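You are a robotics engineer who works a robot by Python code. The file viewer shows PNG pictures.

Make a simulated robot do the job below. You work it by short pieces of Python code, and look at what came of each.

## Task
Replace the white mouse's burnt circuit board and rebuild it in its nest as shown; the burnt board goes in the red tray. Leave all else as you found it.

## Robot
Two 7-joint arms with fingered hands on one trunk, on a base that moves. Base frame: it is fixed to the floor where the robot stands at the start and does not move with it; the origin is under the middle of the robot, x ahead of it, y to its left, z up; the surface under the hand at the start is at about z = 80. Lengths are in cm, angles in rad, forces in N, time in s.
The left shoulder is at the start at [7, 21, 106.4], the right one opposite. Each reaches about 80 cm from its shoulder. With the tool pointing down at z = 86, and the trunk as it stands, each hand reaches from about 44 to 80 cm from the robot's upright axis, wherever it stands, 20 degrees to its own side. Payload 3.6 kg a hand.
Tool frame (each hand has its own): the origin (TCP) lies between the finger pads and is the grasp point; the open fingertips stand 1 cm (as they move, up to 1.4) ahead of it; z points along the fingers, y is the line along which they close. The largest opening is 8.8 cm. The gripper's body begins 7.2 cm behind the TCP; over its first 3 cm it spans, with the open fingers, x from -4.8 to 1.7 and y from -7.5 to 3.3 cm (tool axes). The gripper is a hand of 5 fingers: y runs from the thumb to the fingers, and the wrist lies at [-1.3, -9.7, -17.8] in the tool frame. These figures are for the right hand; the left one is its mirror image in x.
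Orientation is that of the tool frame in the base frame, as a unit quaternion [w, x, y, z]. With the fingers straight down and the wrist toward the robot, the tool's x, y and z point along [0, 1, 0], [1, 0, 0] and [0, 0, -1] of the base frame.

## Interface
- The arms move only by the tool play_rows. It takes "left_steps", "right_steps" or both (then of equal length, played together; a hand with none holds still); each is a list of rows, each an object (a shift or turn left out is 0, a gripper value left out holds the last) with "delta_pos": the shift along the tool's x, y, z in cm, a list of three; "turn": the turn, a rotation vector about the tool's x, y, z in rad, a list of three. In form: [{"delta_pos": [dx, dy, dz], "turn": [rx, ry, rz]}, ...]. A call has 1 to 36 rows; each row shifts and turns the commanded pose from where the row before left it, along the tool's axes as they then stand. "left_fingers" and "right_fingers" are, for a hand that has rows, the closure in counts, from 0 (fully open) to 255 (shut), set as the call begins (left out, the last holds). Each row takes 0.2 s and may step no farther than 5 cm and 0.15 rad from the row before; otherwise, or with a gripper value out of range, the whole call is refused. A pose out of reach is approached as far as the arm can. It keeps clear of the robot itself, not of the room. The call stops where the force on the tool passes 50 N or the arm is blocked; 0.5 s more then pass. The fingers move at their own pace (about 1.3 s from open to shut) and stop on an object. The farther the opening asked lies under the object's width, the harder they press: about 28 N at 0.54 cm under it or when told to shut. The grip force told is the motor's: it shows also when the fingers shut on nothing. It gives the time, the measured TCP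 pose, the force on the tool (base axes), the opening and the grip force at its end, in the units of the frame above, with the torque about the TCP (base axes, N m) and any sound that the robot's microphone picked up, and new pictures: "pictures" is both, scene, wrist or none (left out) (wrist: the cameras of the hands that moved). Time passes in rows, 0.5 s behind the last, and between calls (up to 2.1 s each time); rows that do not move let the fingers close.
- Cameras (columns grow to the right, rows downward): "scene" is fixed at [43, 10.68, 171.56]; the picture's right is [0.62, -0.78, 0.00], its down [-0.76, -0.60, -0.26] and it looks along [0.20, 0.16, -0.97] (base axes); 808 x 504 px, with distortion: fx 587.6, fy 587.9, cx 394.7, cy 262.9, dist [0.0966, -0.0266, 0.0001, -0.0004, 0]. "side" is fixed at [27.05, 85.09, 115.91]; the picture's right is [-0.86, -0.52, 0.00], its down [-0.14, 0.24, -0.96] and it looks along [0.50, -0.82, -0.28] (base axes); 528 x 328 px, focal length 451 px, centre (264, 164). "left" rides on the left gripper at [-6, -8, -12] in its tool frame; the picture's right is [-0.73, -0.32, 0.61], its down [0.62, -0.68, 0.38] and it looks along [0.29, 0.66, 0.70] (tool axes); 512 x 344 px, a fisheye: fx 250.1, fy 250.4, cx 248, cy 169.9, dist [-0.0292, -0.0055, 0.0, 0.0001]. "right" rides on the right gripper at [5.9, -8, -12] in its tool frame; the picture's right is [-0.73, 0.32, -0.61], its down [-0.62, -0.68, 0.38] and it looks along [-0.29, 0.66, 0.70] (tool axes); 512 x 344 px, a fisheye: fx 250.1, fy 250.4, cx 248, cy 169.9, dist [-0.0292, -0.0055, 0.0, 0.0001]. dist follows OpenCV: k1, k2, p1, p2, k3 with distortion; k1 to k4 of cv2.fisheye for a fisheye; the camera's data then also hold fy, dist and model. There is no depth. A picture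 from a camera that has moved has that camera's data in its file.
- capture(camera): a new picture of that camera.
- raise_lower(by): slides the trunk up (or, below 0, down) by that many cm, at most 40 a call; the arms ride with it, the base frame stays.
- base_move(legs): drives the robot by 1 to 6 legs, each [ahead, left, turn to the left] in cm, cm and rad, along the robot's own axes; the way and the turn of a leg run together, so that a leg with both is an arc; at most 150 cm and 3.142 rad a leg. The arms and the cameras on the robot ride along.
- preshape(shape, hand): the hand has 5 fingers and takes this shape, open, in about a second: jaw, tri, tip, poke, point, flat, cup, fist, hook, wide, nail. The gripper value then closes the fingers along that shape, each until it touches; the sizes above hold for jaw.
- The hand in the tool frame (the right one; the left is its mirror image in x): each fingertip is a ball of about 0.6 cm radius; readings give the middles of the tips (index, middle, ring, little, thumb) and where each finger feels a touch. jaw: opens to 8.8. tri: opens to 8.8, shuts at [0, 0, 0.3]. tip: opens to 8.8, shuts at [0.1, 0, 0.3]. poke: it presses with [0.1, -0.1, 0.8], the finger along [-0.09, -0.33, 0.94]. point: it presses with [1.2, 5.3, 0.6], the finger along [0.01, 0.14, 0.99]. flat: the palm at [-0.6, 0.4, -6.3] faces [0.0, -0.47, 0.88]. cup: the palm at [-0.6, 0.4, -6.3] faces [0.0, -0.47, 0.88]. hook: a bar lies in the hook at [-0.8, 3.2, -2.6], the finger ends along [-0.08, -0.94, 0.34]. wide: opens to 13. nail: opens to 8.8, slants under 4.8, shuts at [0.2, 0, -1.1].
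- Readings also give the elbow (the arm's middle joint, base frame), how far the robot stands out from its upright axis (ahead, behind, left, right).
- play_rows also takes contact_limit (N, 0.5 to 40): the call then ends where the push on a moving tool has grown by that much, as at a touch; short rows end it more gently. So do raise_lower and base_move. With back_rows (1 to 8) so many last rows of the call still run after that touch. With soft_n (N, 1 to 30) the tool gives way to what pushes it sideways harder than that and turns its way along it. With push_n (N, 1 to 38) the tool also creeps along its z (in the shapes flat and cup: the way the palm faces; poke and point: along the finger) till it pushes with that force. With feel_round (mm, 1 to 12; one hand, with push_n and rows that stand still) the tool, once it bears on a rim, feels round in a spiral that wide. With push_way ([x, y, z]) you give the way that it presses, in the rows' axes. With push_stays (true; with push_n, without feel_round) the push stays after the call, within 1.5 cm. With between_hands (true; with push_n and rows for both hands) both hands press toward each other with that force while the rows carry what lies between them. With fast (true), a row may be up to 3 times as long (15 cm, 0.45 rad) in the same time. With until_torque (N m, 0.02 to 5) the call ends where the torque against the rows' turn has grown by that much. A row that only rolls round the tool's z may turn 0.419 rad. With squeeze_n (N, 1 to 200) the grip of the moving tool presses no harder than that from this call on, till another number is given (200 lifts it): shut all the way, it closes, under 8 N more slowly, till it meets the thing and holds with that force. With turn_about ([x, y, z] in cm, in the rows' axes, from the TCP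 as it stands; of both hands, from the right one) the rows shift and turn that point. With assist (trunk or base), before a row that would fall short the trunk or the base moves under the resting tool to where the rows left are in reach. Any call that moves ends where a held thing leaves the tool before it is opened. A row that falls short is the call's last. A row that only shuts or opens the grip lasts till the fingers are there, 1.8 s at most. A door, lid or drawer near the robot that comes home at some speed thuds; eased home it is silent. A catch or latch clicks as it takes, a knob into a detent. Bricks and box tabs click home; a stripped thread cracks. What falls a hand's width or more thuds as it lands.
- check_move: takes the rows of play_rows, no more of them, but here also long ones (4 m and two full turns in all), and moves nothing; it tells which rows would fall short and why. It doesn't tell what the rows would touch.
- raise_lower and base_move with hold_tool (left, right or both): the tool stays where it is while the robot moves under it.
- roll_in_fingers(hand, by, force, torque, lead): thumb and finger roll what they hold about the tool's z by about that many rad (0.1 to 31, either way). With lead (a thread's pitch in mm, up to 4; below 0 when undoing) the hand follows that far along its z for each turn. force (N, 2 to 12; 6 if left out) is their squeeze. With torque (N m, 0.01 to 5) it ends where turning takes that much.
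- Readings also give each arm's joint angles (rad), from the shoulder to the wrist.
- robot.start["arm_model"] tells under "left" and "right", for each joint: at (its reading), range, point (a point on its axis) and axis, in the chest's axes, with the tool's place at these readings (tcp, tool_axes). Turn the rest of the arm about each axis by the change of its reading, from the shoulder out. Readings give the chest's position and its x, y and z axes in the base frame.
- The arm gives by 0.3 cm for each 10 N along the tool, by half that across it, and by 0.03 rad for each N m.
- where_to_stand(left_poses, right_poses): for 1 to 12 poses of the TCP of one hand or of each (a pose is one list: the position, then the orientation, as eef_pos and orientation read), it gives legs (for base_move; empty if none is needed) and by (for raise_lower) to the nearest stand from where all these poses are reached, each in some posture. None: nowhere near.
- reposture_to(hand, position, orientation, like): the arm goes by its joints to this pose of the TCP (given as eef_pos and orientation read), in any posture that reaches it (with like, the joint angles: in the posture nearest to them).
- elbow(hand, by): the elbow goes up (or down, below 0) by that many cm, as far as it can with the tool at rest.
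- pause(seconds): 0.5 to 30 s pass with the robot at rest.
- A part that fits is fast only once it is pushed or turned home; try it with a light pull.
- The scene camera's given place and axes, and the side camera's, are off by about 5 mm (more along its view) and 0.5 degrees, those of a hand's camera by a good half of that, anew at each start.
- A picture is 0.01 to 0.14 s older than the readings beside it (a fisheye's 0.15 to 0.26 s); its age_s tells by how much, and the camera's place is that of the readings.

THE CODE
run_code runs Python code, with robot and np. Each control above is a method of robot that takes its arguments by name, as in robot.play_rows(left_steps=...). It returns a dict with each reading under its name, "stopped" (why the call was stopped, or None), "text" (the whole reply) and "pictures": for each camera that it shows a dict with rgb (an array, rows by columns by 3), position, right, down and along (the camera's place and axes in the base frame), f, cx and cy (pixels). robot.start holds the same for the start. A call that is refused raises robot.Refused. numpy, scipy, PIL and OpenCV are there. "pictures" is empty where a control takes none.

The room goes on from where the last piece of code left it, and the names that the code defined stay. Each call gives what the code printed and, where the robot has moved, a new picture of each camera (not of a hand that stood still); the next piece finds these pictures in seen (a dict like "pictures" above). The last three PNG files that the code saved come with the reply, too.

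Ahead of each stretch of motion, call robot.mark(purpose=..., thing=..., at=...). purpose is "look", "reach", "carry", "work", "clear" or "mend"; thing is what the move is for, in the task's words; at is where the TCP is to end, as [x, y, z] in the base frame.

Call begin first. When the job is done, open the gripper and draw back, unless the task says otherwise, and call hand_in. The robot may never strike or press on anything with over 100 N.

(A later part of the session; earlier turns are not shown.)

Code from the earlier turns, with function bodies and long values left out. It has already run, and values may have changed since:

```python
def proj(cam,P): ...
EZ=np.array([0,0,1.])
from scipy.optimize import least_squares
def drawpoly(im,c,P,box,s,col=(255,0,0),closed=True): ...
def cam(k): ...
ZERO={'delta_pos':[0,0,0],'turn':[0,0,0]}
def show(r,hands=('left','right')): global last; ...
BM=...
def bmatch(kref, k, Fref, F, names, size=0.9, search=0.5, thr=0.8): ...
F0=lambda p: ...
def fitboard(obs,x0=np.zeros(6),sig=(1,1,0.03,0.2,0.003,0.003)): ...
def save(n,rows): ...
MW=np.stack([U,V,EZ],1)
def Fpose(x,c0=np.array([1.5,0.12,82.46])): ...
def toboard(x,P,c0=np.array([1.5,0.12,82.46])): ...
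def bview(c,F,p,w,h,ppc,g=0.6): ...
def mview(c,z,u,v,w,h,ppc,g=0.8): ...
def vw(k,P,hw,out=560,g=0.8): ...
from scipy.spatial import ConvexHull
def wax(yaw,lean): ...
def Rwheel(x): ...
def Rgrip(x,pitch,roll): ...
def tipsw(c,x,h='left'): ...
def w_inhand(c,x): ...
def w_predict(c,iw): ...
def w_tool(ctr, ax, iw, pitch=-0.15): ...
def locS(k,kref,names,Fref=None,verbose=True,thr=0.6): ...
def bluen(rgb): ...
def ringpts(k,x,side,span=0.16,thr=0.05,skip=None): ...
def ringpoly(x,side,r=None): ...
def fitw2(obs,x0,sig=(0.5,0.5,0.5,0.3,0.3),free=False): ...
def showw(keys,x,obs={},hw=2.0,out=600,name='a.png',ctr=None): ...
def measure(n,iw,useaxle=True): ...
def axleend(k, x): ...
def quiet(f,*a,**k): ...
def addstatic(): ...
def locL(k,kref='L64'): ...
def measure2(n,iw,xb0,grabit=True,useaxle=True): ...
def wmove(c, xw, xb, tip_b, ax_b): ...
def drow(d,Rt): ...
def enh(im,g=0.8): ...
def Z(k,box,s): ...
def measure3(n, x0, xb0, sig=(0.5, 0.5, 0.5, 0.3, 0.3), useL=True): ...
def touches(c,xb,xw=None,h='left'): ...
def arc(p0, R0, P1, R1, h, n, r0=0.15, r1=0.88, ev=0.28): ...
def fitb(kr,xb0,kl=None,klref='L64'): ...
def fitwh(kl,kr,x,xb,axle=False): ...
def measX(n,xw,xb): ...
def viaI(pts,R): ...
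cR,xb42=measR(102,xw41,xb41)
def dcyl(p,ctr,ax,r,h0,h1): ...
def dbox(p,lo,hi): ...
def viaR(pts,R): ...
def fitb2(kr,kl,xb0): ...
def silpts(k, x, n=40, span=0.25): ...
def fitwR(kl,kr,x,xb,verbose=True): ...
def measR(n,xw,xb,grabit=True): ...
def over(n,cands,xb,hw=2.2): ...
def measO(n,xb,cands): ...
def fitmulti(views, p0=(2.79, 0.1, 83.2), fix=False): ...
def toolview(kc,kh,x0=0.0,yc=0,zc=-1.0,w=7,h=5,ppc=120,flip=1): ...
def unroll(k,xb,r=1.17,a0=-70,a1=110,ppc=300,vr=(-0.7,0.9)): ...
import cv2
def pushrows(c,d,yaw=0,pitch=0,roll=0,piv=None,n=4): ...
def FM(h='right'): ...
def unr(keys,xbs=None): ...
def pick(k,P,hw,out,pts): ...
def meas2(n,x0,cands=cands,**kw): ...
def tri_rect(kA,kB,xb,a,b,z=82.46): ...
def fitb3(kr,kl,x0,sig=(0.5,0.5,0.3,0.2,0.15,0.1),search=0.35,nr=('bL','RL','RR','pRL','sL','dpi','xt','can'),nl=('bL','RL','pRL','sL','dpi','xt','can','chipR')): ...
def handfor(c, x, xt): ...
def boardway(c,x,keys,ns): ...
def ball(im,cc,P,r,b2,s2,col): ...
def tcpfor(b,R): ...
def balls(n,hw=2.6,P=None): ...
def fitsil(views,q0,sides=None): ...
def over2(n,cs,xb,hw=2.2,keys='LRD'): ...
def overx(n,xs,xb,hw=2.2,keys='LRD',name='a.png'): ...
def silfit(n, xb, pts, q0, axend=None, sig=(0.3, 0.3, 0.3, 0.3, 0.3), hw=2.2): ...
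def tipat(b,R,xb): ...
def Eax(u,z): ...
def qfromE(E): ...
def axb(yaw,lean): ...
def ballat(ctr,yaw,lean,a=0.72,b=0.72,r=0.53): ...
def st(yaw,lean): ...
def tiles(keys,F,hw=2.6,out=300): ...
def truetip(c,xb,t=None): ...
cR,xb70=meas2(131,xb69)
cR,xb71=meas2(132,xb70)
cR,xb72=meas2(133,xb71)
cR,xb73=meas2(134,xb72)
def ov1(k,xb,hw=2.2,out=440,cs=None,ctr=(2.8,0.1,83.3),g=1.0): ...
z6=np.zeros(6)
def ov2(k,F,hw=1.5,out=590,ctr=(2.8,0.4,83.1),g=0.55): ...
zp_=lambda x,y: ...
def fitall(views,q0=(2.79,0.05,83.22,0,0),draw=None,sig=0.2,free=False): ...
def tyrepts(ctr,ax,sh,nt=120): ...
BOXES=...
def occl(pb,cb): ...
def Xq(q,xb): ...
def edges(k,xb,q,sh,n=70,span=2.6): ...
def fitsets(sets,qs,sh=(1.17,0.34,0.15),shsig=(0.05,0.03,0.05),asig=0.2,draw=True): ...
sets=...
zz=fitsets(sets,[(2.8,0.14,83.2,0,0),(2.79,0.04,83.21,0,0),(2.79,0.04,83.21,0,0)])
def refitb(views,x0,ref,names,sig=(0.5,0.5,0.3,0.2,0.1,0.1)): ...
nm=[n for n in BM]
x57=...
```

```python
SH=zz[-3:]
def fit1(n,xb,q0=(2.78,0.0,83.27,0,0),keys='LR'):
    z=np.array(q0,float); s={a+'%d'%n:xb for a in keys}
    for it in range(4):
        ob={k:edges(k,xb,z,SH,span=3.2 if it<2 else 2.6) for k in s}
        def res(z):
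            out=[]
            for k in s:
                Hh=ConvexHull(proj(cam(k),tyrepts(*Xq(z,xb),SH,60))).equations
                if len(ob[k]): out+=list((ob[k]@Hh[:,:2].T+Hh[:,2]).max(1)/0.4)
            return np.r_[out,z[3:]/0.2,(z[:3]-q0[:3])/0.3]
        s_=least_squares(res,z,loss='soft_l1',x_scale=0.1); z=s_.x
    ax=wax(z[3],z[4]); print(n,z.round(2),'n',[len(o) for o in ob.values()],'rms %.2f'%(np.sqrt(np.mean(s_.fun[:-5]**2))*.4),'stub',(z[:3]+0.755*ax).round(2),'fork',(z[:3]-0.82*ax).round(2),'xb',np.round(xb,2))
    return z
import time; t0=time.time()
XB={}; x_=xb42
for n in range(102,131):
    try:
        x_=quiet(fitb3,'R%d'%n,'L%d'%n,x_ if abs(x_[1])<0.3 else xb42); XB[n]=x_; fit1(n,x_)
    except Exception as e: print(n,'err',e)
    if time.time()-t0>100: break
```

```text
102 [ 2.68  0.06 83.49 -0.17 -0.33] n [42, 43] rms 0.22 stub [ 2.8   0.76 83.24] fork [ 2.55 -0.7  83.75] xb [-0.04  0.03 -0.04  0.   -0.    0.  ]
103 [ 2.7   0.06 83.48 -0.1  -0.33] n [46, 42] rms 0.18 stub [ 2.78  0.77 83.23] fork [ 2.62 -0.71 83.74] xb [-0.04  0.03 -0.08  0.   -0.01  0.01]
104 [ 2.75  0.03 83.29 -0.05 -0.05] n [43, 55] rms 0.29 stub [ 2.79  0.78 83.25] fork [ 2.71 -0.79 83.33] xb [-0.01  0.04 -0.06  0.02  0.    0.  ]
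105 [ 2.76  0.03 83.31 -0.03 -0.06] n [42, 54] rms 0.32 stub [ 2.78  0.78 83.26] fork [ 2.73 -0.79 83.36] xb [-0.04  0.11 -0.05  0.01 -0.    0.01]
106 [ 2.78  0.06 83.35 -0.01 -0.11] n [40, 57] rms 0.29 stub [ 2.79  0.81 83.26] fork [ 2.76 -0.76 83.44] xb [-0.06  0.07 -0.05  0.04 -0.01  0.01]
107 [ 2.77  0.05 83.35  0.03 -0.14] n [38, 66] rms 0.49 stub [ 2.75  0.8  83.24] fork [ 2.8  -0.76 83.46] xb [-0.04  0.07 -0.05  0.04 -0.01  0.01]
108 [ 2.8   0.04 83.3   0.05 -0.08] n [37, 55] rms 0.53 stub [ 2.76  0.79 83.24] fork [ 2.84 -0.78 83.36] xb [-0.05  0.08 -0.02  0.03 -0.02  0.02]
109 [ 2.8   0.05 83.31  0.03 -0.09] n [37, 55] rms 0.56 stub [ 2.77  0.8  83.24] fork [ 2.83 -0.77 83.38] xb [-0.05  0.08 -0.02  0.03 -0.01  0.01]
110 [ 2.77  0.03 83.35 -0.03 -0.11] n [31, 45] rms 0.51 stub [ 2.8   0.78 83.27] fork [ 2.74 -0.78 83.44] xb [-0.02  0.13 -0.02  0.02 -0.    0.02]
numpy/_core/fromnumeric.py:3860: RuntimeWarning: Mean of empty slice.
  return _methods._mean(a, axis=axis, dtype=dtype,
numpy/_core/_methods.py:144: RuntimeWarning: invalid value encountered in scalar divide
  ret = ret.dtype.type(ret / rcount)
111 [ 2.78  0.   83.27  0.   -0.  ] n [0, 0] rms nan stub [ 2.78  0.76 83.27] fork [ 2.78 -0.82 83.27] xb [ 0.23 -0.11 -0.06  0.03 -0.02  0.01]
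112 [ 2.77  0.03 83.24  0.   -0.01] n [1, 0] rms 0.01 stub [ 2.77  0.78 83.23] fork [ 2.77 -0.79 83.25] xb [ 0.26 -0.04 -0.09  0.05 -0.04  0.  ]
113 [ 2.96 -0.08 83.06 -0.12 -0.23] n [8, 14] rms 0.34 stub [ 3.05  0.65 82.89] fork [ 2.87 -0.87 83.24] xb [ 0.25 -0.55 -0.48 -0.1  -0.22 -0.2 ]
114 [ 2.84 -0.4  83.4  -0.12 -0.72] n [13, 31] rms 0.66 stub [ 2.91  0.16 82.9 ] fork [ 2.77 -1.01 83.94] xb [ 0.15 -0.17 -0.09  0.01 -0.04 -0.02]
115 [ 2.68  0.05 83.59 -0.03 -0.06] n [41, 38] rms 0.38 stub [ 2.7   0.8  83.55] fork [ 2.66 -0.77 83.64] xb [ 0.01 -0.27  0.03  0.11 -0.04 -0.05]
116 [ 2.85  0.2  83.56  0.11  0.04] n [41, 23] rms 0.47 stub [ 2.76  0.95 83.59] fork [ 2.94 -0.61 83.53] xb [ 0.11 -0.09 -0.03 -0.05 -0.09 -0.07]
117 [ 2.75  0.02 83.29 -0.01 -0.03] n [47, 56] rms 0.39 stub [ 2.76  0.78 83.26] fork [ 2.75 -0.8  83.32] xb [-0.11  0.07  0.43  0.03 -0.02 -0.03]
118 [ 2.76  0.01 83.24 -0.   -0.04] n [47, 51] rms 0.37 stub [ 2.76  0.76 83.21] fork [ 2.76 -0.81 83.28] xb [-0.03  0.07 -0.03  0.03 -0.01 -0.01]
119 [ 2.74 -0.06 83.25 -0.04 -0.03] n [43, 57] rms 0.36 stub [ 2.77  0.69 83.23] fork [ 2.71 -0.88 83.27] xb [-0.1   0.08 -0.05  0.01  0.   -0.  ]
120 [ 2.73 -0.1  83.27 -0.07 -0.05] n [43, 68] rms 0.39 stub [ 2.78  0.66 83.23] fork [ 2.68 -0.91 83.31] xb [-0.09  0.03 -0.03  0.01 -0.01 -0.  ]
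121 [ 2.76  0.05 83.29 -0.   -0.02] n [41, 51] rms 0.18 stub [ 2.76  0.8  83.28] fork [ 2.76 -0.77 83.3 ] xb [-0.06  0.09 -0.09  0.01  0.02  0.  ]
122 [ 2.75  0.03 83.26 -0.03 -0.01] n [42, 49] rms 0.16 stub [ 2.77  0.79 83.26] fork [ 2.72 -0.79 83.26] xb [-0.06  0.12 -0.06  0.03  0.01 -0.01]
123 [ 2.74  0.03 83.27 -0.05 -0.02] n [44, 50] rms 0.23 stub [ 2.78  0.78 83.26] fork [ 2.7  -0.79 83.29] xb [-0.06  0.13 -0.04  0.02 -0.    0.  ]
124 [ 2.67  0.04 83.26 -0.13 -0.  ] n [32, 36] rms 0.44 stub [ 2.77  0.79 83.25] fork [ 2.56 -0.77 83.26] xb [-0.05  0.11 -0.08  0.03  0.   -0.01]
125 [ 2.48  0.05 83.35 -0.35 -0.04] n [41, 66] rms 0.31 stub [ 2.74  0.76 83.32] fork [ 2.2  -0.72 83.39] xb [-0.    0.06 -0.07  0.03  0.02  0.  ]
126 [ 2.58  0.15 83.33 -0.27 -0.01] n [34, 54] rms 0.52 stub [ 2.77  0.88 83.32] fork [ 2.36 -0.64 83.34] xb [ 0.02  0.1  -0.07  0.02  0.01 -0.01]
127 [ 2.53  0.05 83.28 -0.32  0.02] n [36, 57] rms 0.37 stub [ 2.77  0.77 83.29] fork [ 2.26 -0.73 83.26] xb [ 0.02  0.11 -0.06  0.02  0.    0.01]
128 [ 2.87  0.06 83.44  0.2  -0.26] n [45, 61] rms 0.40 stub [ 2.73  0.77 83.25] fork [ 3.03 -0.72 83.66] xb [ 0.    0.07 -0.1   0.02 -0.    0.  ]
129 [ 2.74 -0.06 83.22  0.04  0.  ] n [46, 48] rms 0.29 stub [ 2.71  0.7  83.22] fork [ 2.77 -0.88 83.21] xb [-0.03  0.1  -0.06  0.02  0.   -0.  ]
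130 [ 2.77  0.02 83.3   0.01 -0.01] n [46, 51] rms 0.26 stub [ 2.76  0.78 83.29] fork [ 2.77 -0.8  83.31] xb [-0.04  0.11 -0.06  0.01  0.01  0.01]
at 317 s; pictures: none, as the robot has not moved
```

```python
d=(-0.02,0.30,-0.05)
robot.mark(purpose="work",thing="scroll wheel (press it left into the hole)",at=[float(a) for a in cR['tcp']+MW@np.array(d)])
r=robot.play_rows(right_steps=pushrows(cR,d,n=4)+[ZERO]*2,contact_limit=11); show(r,('right',)); FM()
cR,xb74=meas2(135,xb73); print(truetip(cR,xb74).round(2)); q=fit1(135,xb74)
```

```text
t 318.8 stopped: None
  right [57.3, 17.62, 84.08] M [ 1.1  -1.34 84.08] [-0.07, 0.667, 0.741, -0.023] F [-4.2, -21.4, 8.4] T [-0.13, -0.11, -0.34] gap 1.99 grip 0.0 q [1.609, 0.119, -2.0, 2.023, -2.295, 1.185, -1.299]
  | left_mean force: [-0.01, 0.05, 0.06]
  | right_mean force: [-3.14, -21.79, 8.36]
  | right_touch: [[0.31, 1.74, 0.61], -, -, -, -]
F(M) [ -6.7 -20.7   8.4] T(M) [-0.142 -0.094 -0.34 ]
L135 10 med 0.19 corr [ 0.109 -0.002  0.014 -0.001 -0.003  0.003] sd [0.01 0.01 0.02] tcp M [ 6.92  7.09 87.5 ]
R135 18 med 0.21 corr [ 0.041  0.099 -0.022  0.001  0.001 -0.002] sd [0.01 0.01 0.02] tcp M [ 1.09 -1.31 84.18]
board [-0.014  0.115 -0.062  0.027  0.007  0.004] sd [0.009 0.01  0.021 0.004 0.011 0.01 ] res 0.53 {'R135': ['bL', 'RL', 'pRL', 'sL', 'dpi', 'can'], 'L135': ['bL', 'RL', 'pRL', 'dpi', 'xt', 'can', 'chipR']}
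tips [[2.52, -1.43, 83.73], [-0.66, -1.32, 84.3]]
0 tip [0.0, 1.52, 0.34] touch [ 2.72 -1.11 83.45] 
4 tip [0.0, -1.71, 0.17] touch None 
[ 2.66 -1.44 83.53]
135 [ 2.79  0.04 83.25  0.01  0.01] n [44, 50] rms 0.24 stub [ 2.78  0.79 83.26] fork [ 2.79 -0.78 83.24] xb [-0.01  0.12 -0.06  0.03  0.01  0.  ]
at 319 s; pictures: scene, side, a.png, b.png
```

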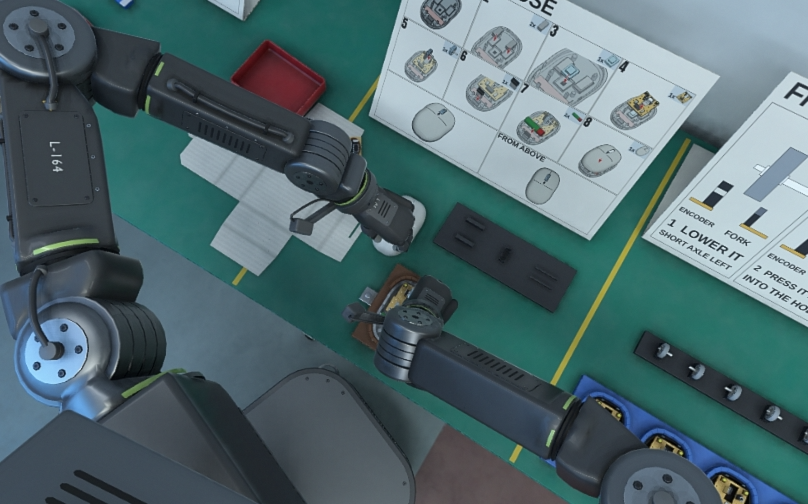

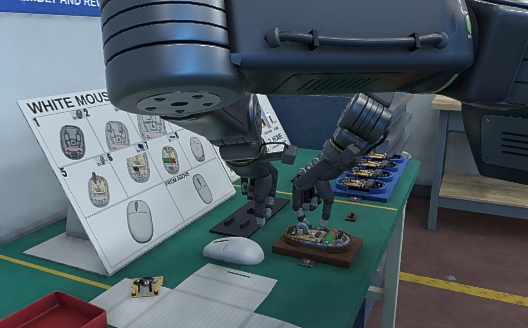

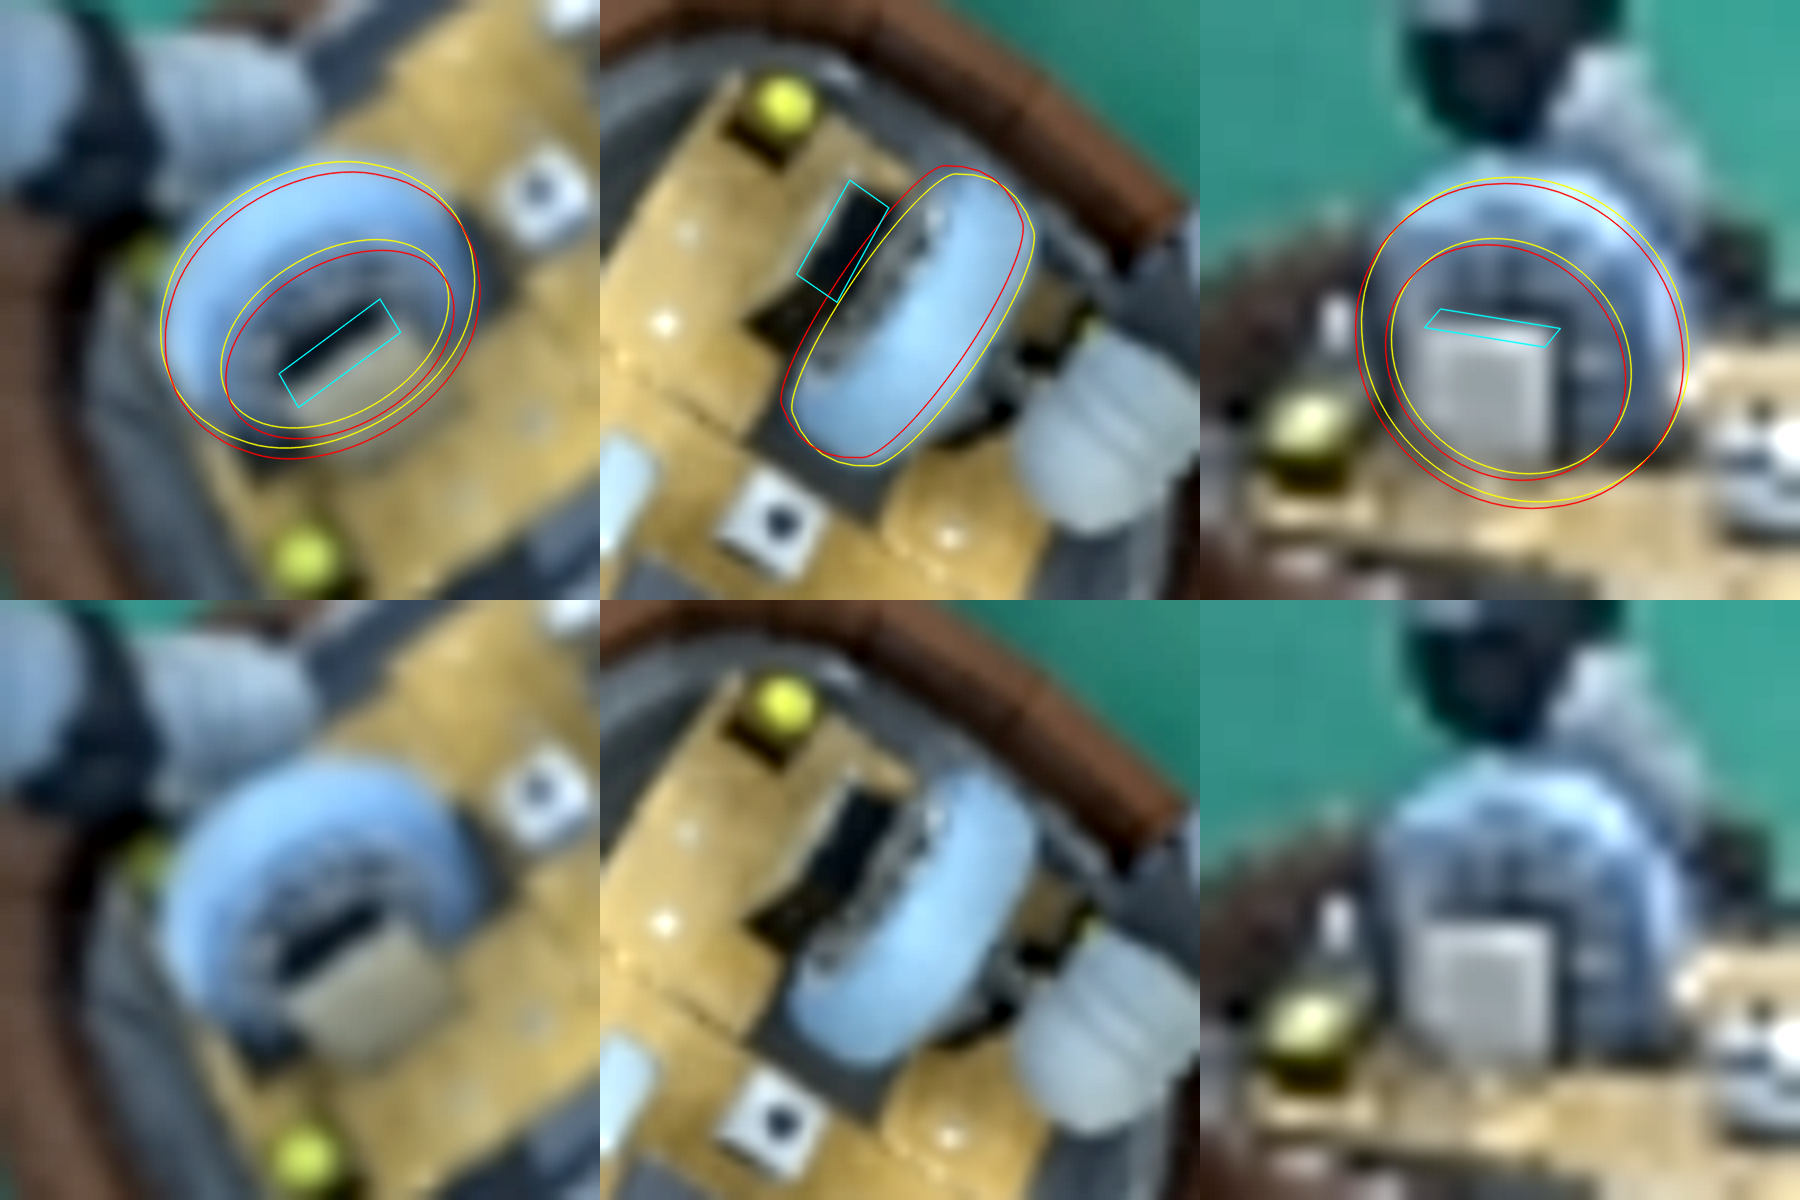

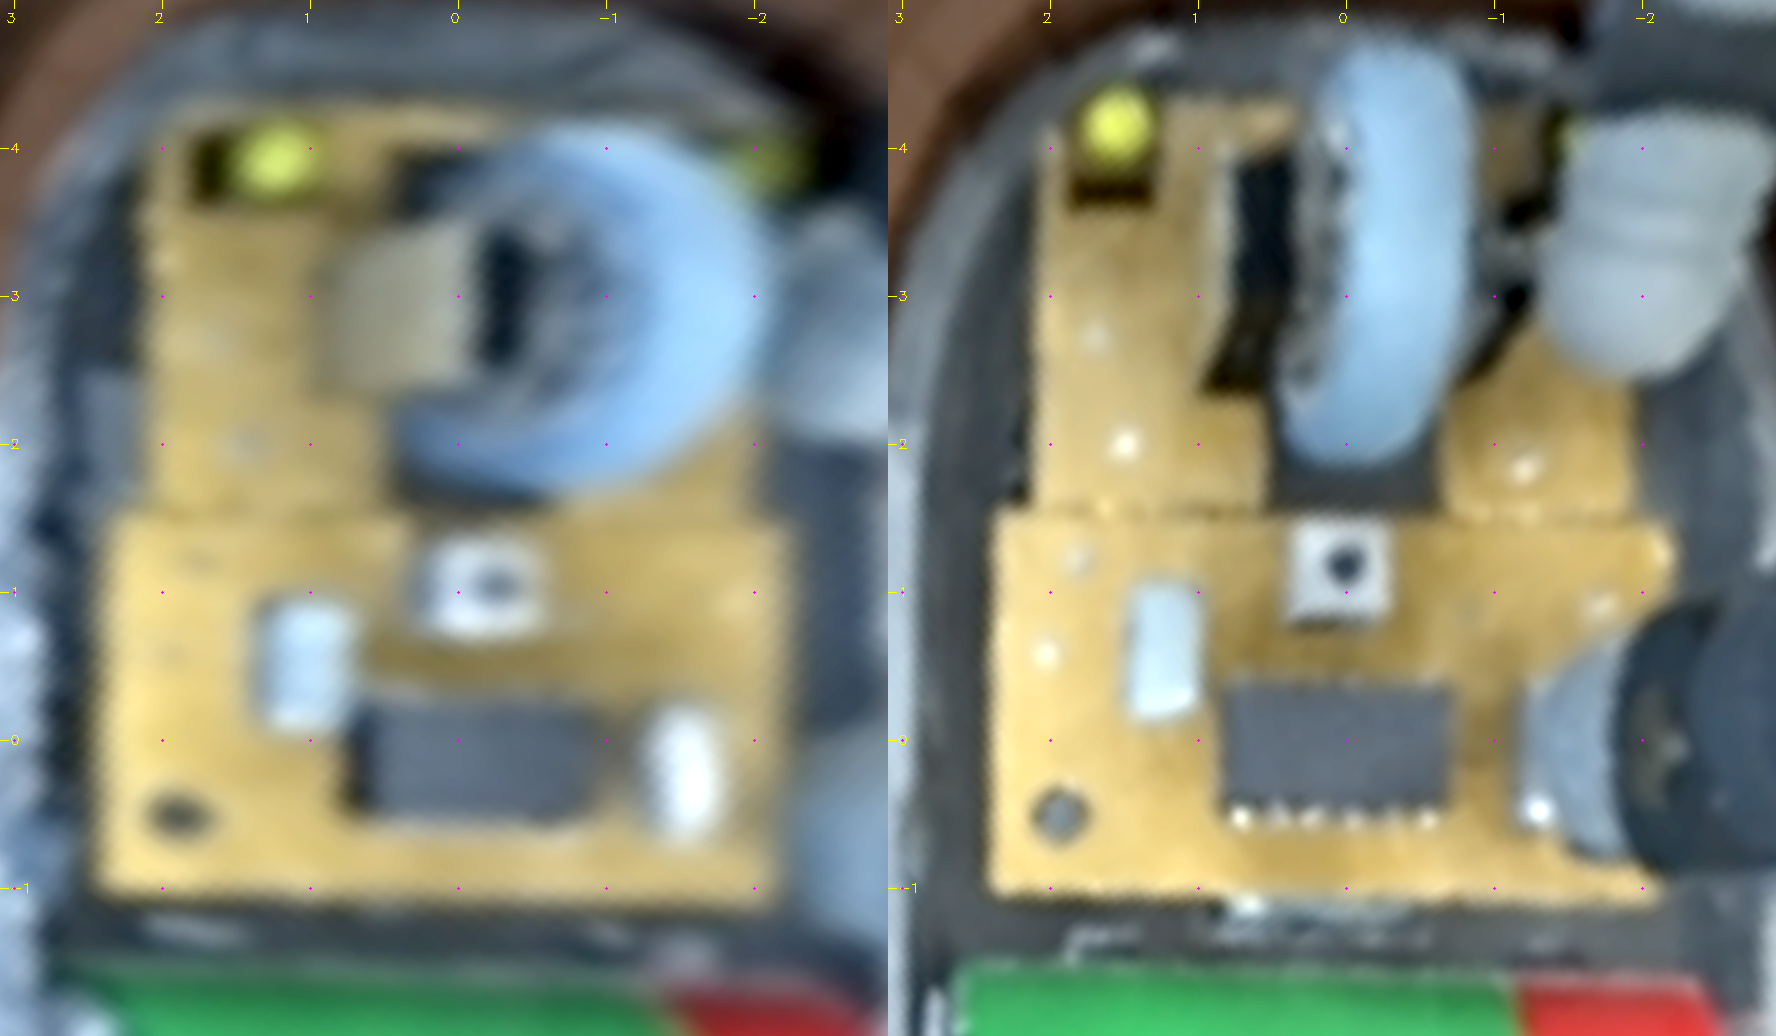

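```python
d=(-0.2,0.0,0.03)
robot.mark(purpose="work",thing="scroll wheel (press it left into the hole)",at=[float(a) for a in cR['tcp']+MW@np.array(d)])
r=robot.play_rows(right_steps=pushrows(cR,d,n=3)+[ZERO]*3); show(r,('right',)); FM()
cR,xb75=meas2(136,xb74); print(truetip(cR,xb75).round(2)); q=fit1(136,xb75)
```

```text
t 320.2 stopped: None
  right [57.09, 17.7, 84.14] M [ 0.9  -1.24 84.14] [-0.07, 0.668, 0.74, -0.022] F [-3.1, -19.9, 7.8] T [-0.12, -0.12, -0.37] gap 2.04 grip 0.0 q [1.611, 0.12, -1.998, 2.032, -2.299, 1.19, -1.292]
  | left_mean force: [0.13, -0.06, -0.12]
  | right_mean force: [-2.68, -20.51, 8.83]
  | right_touch: [[0.26, 1.89, 0.78], -, -, -, -]
F(M) [ -5.5 -19.4   7.8] T(M) [-0.134 -0.105 -0.37 ]
L136 10 med 0.23 corr [ 0.114 -0.006  0.003 -0.001 -0.003  0.003] sd [0.01 0.01 0.02] tcp M [ 6.93  7.12 87.5 ]
R136 18 med 0.21 corr [ 0.039  0.03  -0.041 -0.001  0.001 -0.   ] sd [0.01 0.01 0.02] tcp M [ 0.88 -1.27 84.22]
board [-0.004  0.127 -0.054  0.031  0.02   0.005] sd [0.01  0.01  0.022 0.004 0.011 0.009] res 0.75 {'R136': ['bL', 'RL', 'pRL', 'sL', 'dpi', 'can'], 'L136': ['bL', 'RL', 'pRL', 'sL', 'xt', 'can', 'chipR']}
tips [[2.5, -1.39, 83.7], [-0.89, -1.25, 84.35]]
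0 tip [0.01, 1.74, 0.4] touch [ 2.62 -1.12 83.31] 
4 tip [0.0, -1.71, 0.17] touch None 
[ 2.43 -1.39 83.58]
136 [ 2.78  0.06 83.27  0.02  0.  ] n [44, 47] rms 0.33 stub [ 2.77  0.81 83.27] fork [ 2.8  -0.76 83.27] xb [-0.    0.13 -0.05  0.03  0.02  0.  ]
at 320 s; pictures: scene, side, a.png, b.png
```

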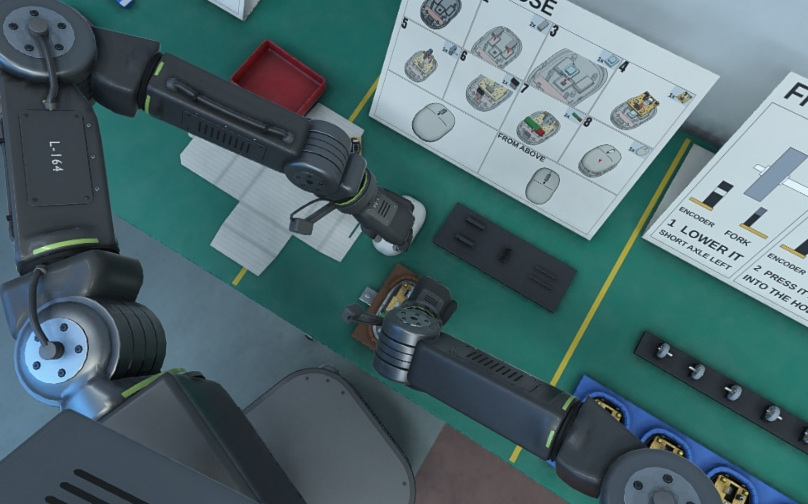

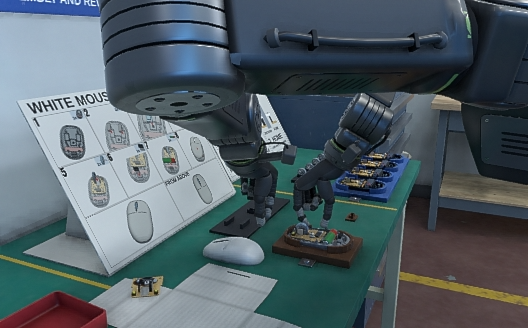

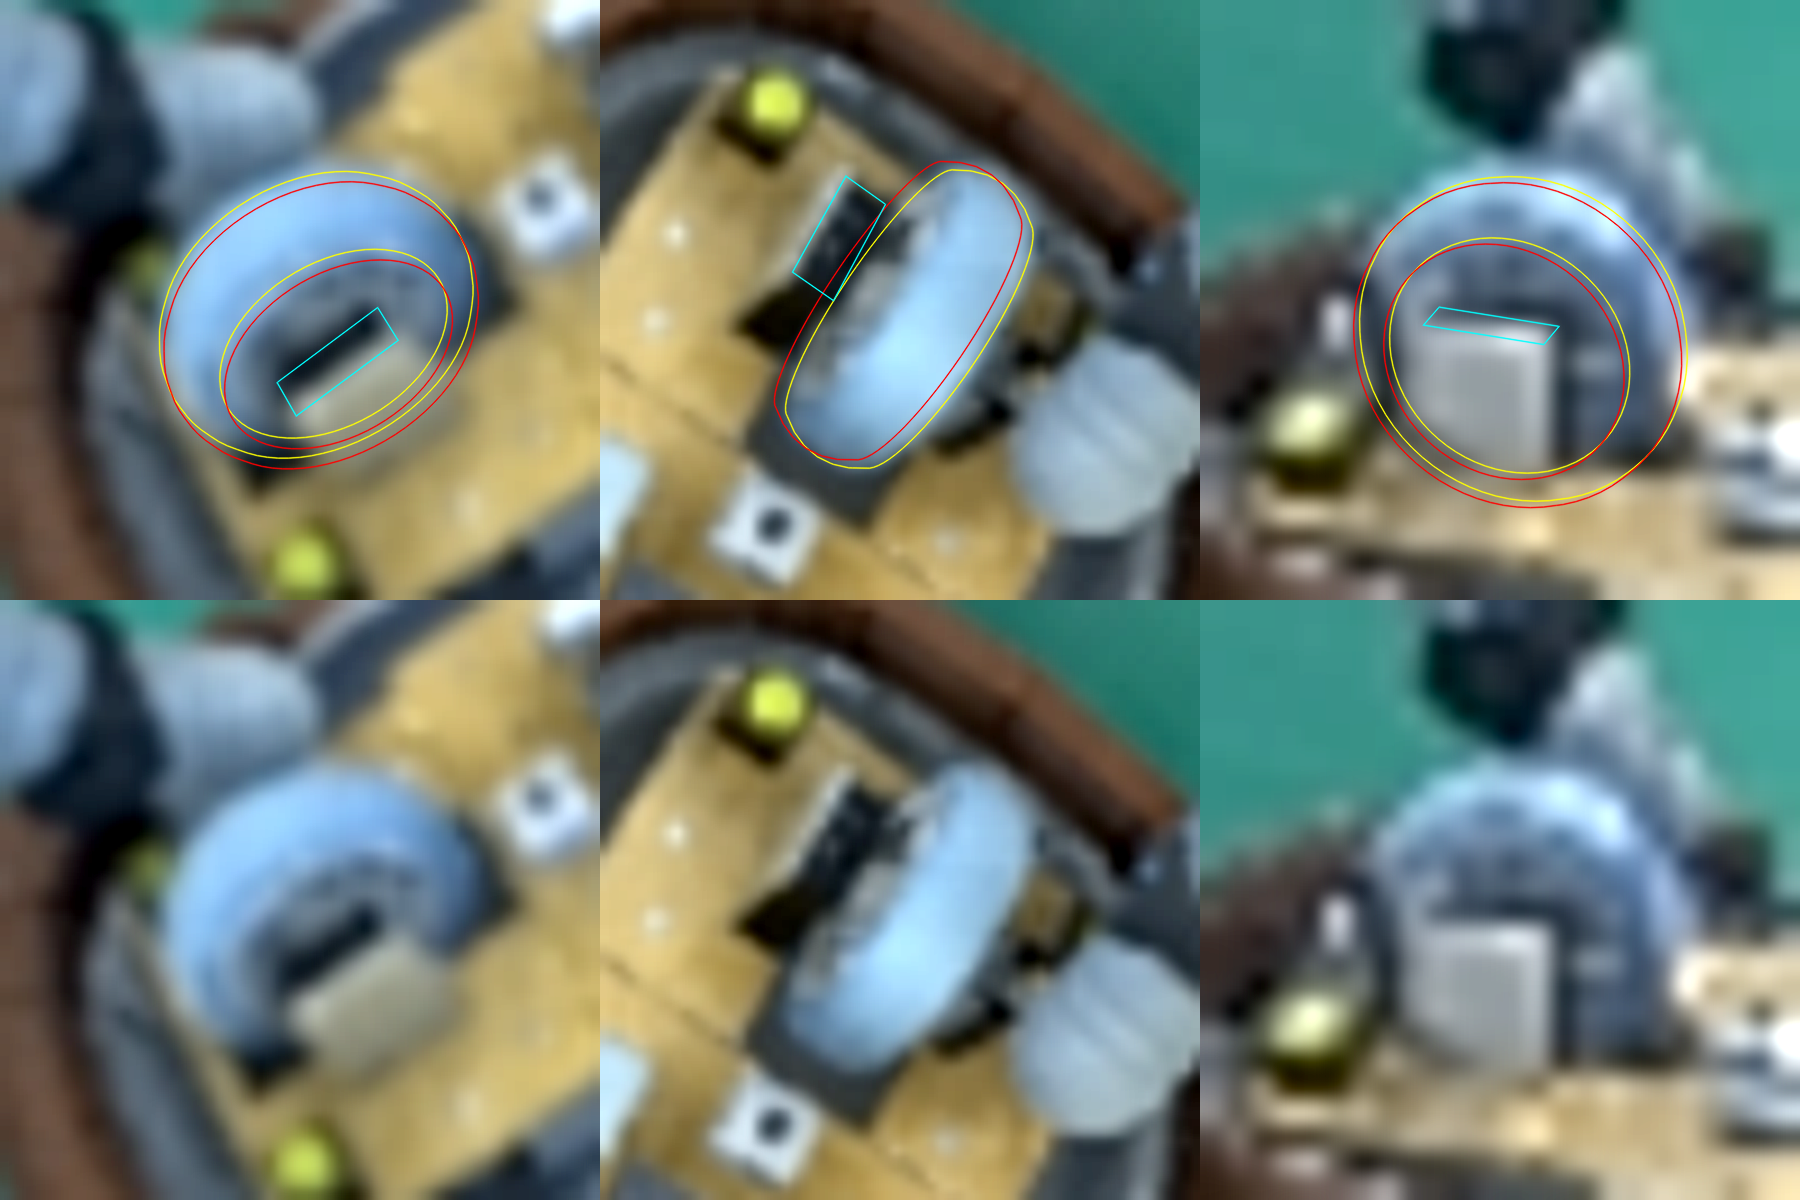

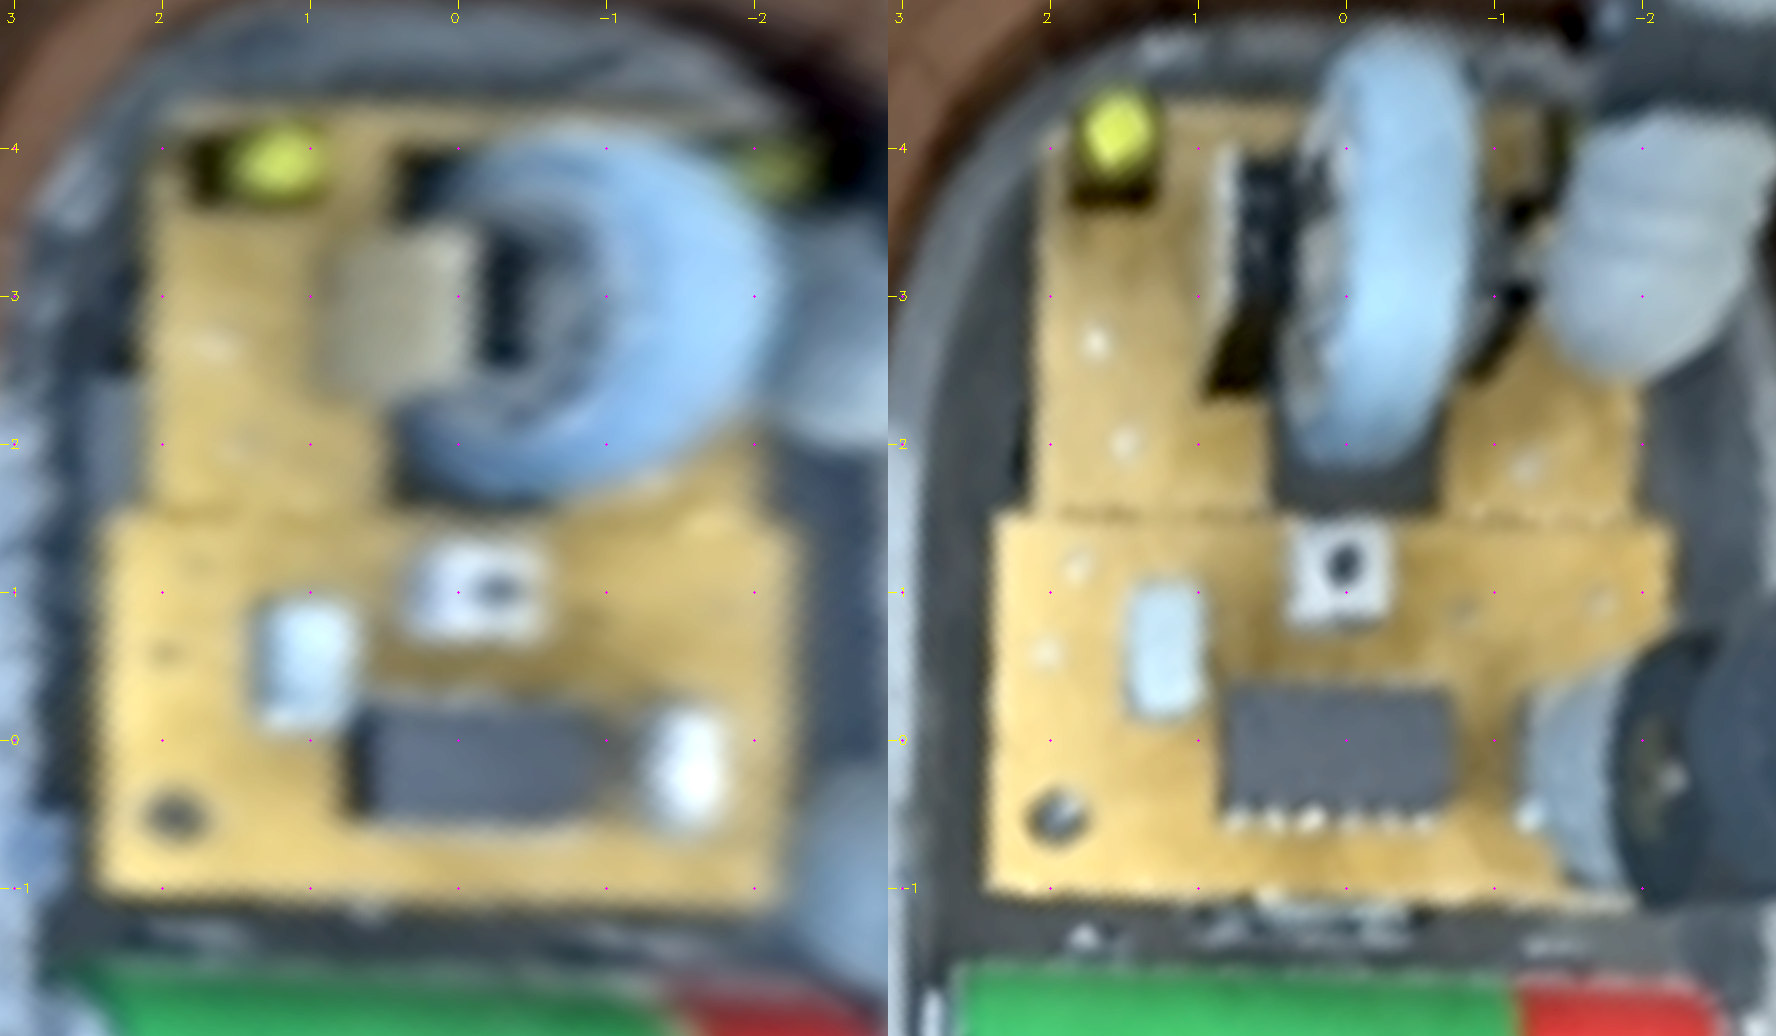

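```python
ks=['L16','L18','Lwh','L19','L20','L21','L22','L23','L24','L25','L26','L27','L28','L29','L30','L31','L32','L33','L34','L35','L35b','L36','L37','L38','L39','L40']
T_=[]
for k in ks:
    cc,b2,s2,im=vw(k,F0((2.8,-0.2,83.3)),2.3,356,0.85); im=np.ascontiguousarray(enh(im,0.9))[:356,:356].copy(); cv2.putText(im,k,(5,20),0,0.7,(255,255,0),2); T_.append(im)
while len(T_)%5: T_.append(np.zeros_like(T_[0]))
save('a.png',[T_[i:i+5] for i in range(0,15,5)]); save('b.png',[T_[i:i+5] for i in range(15,30,5)])
```

```text
at 320 s; pictures: a.png, b.png
```

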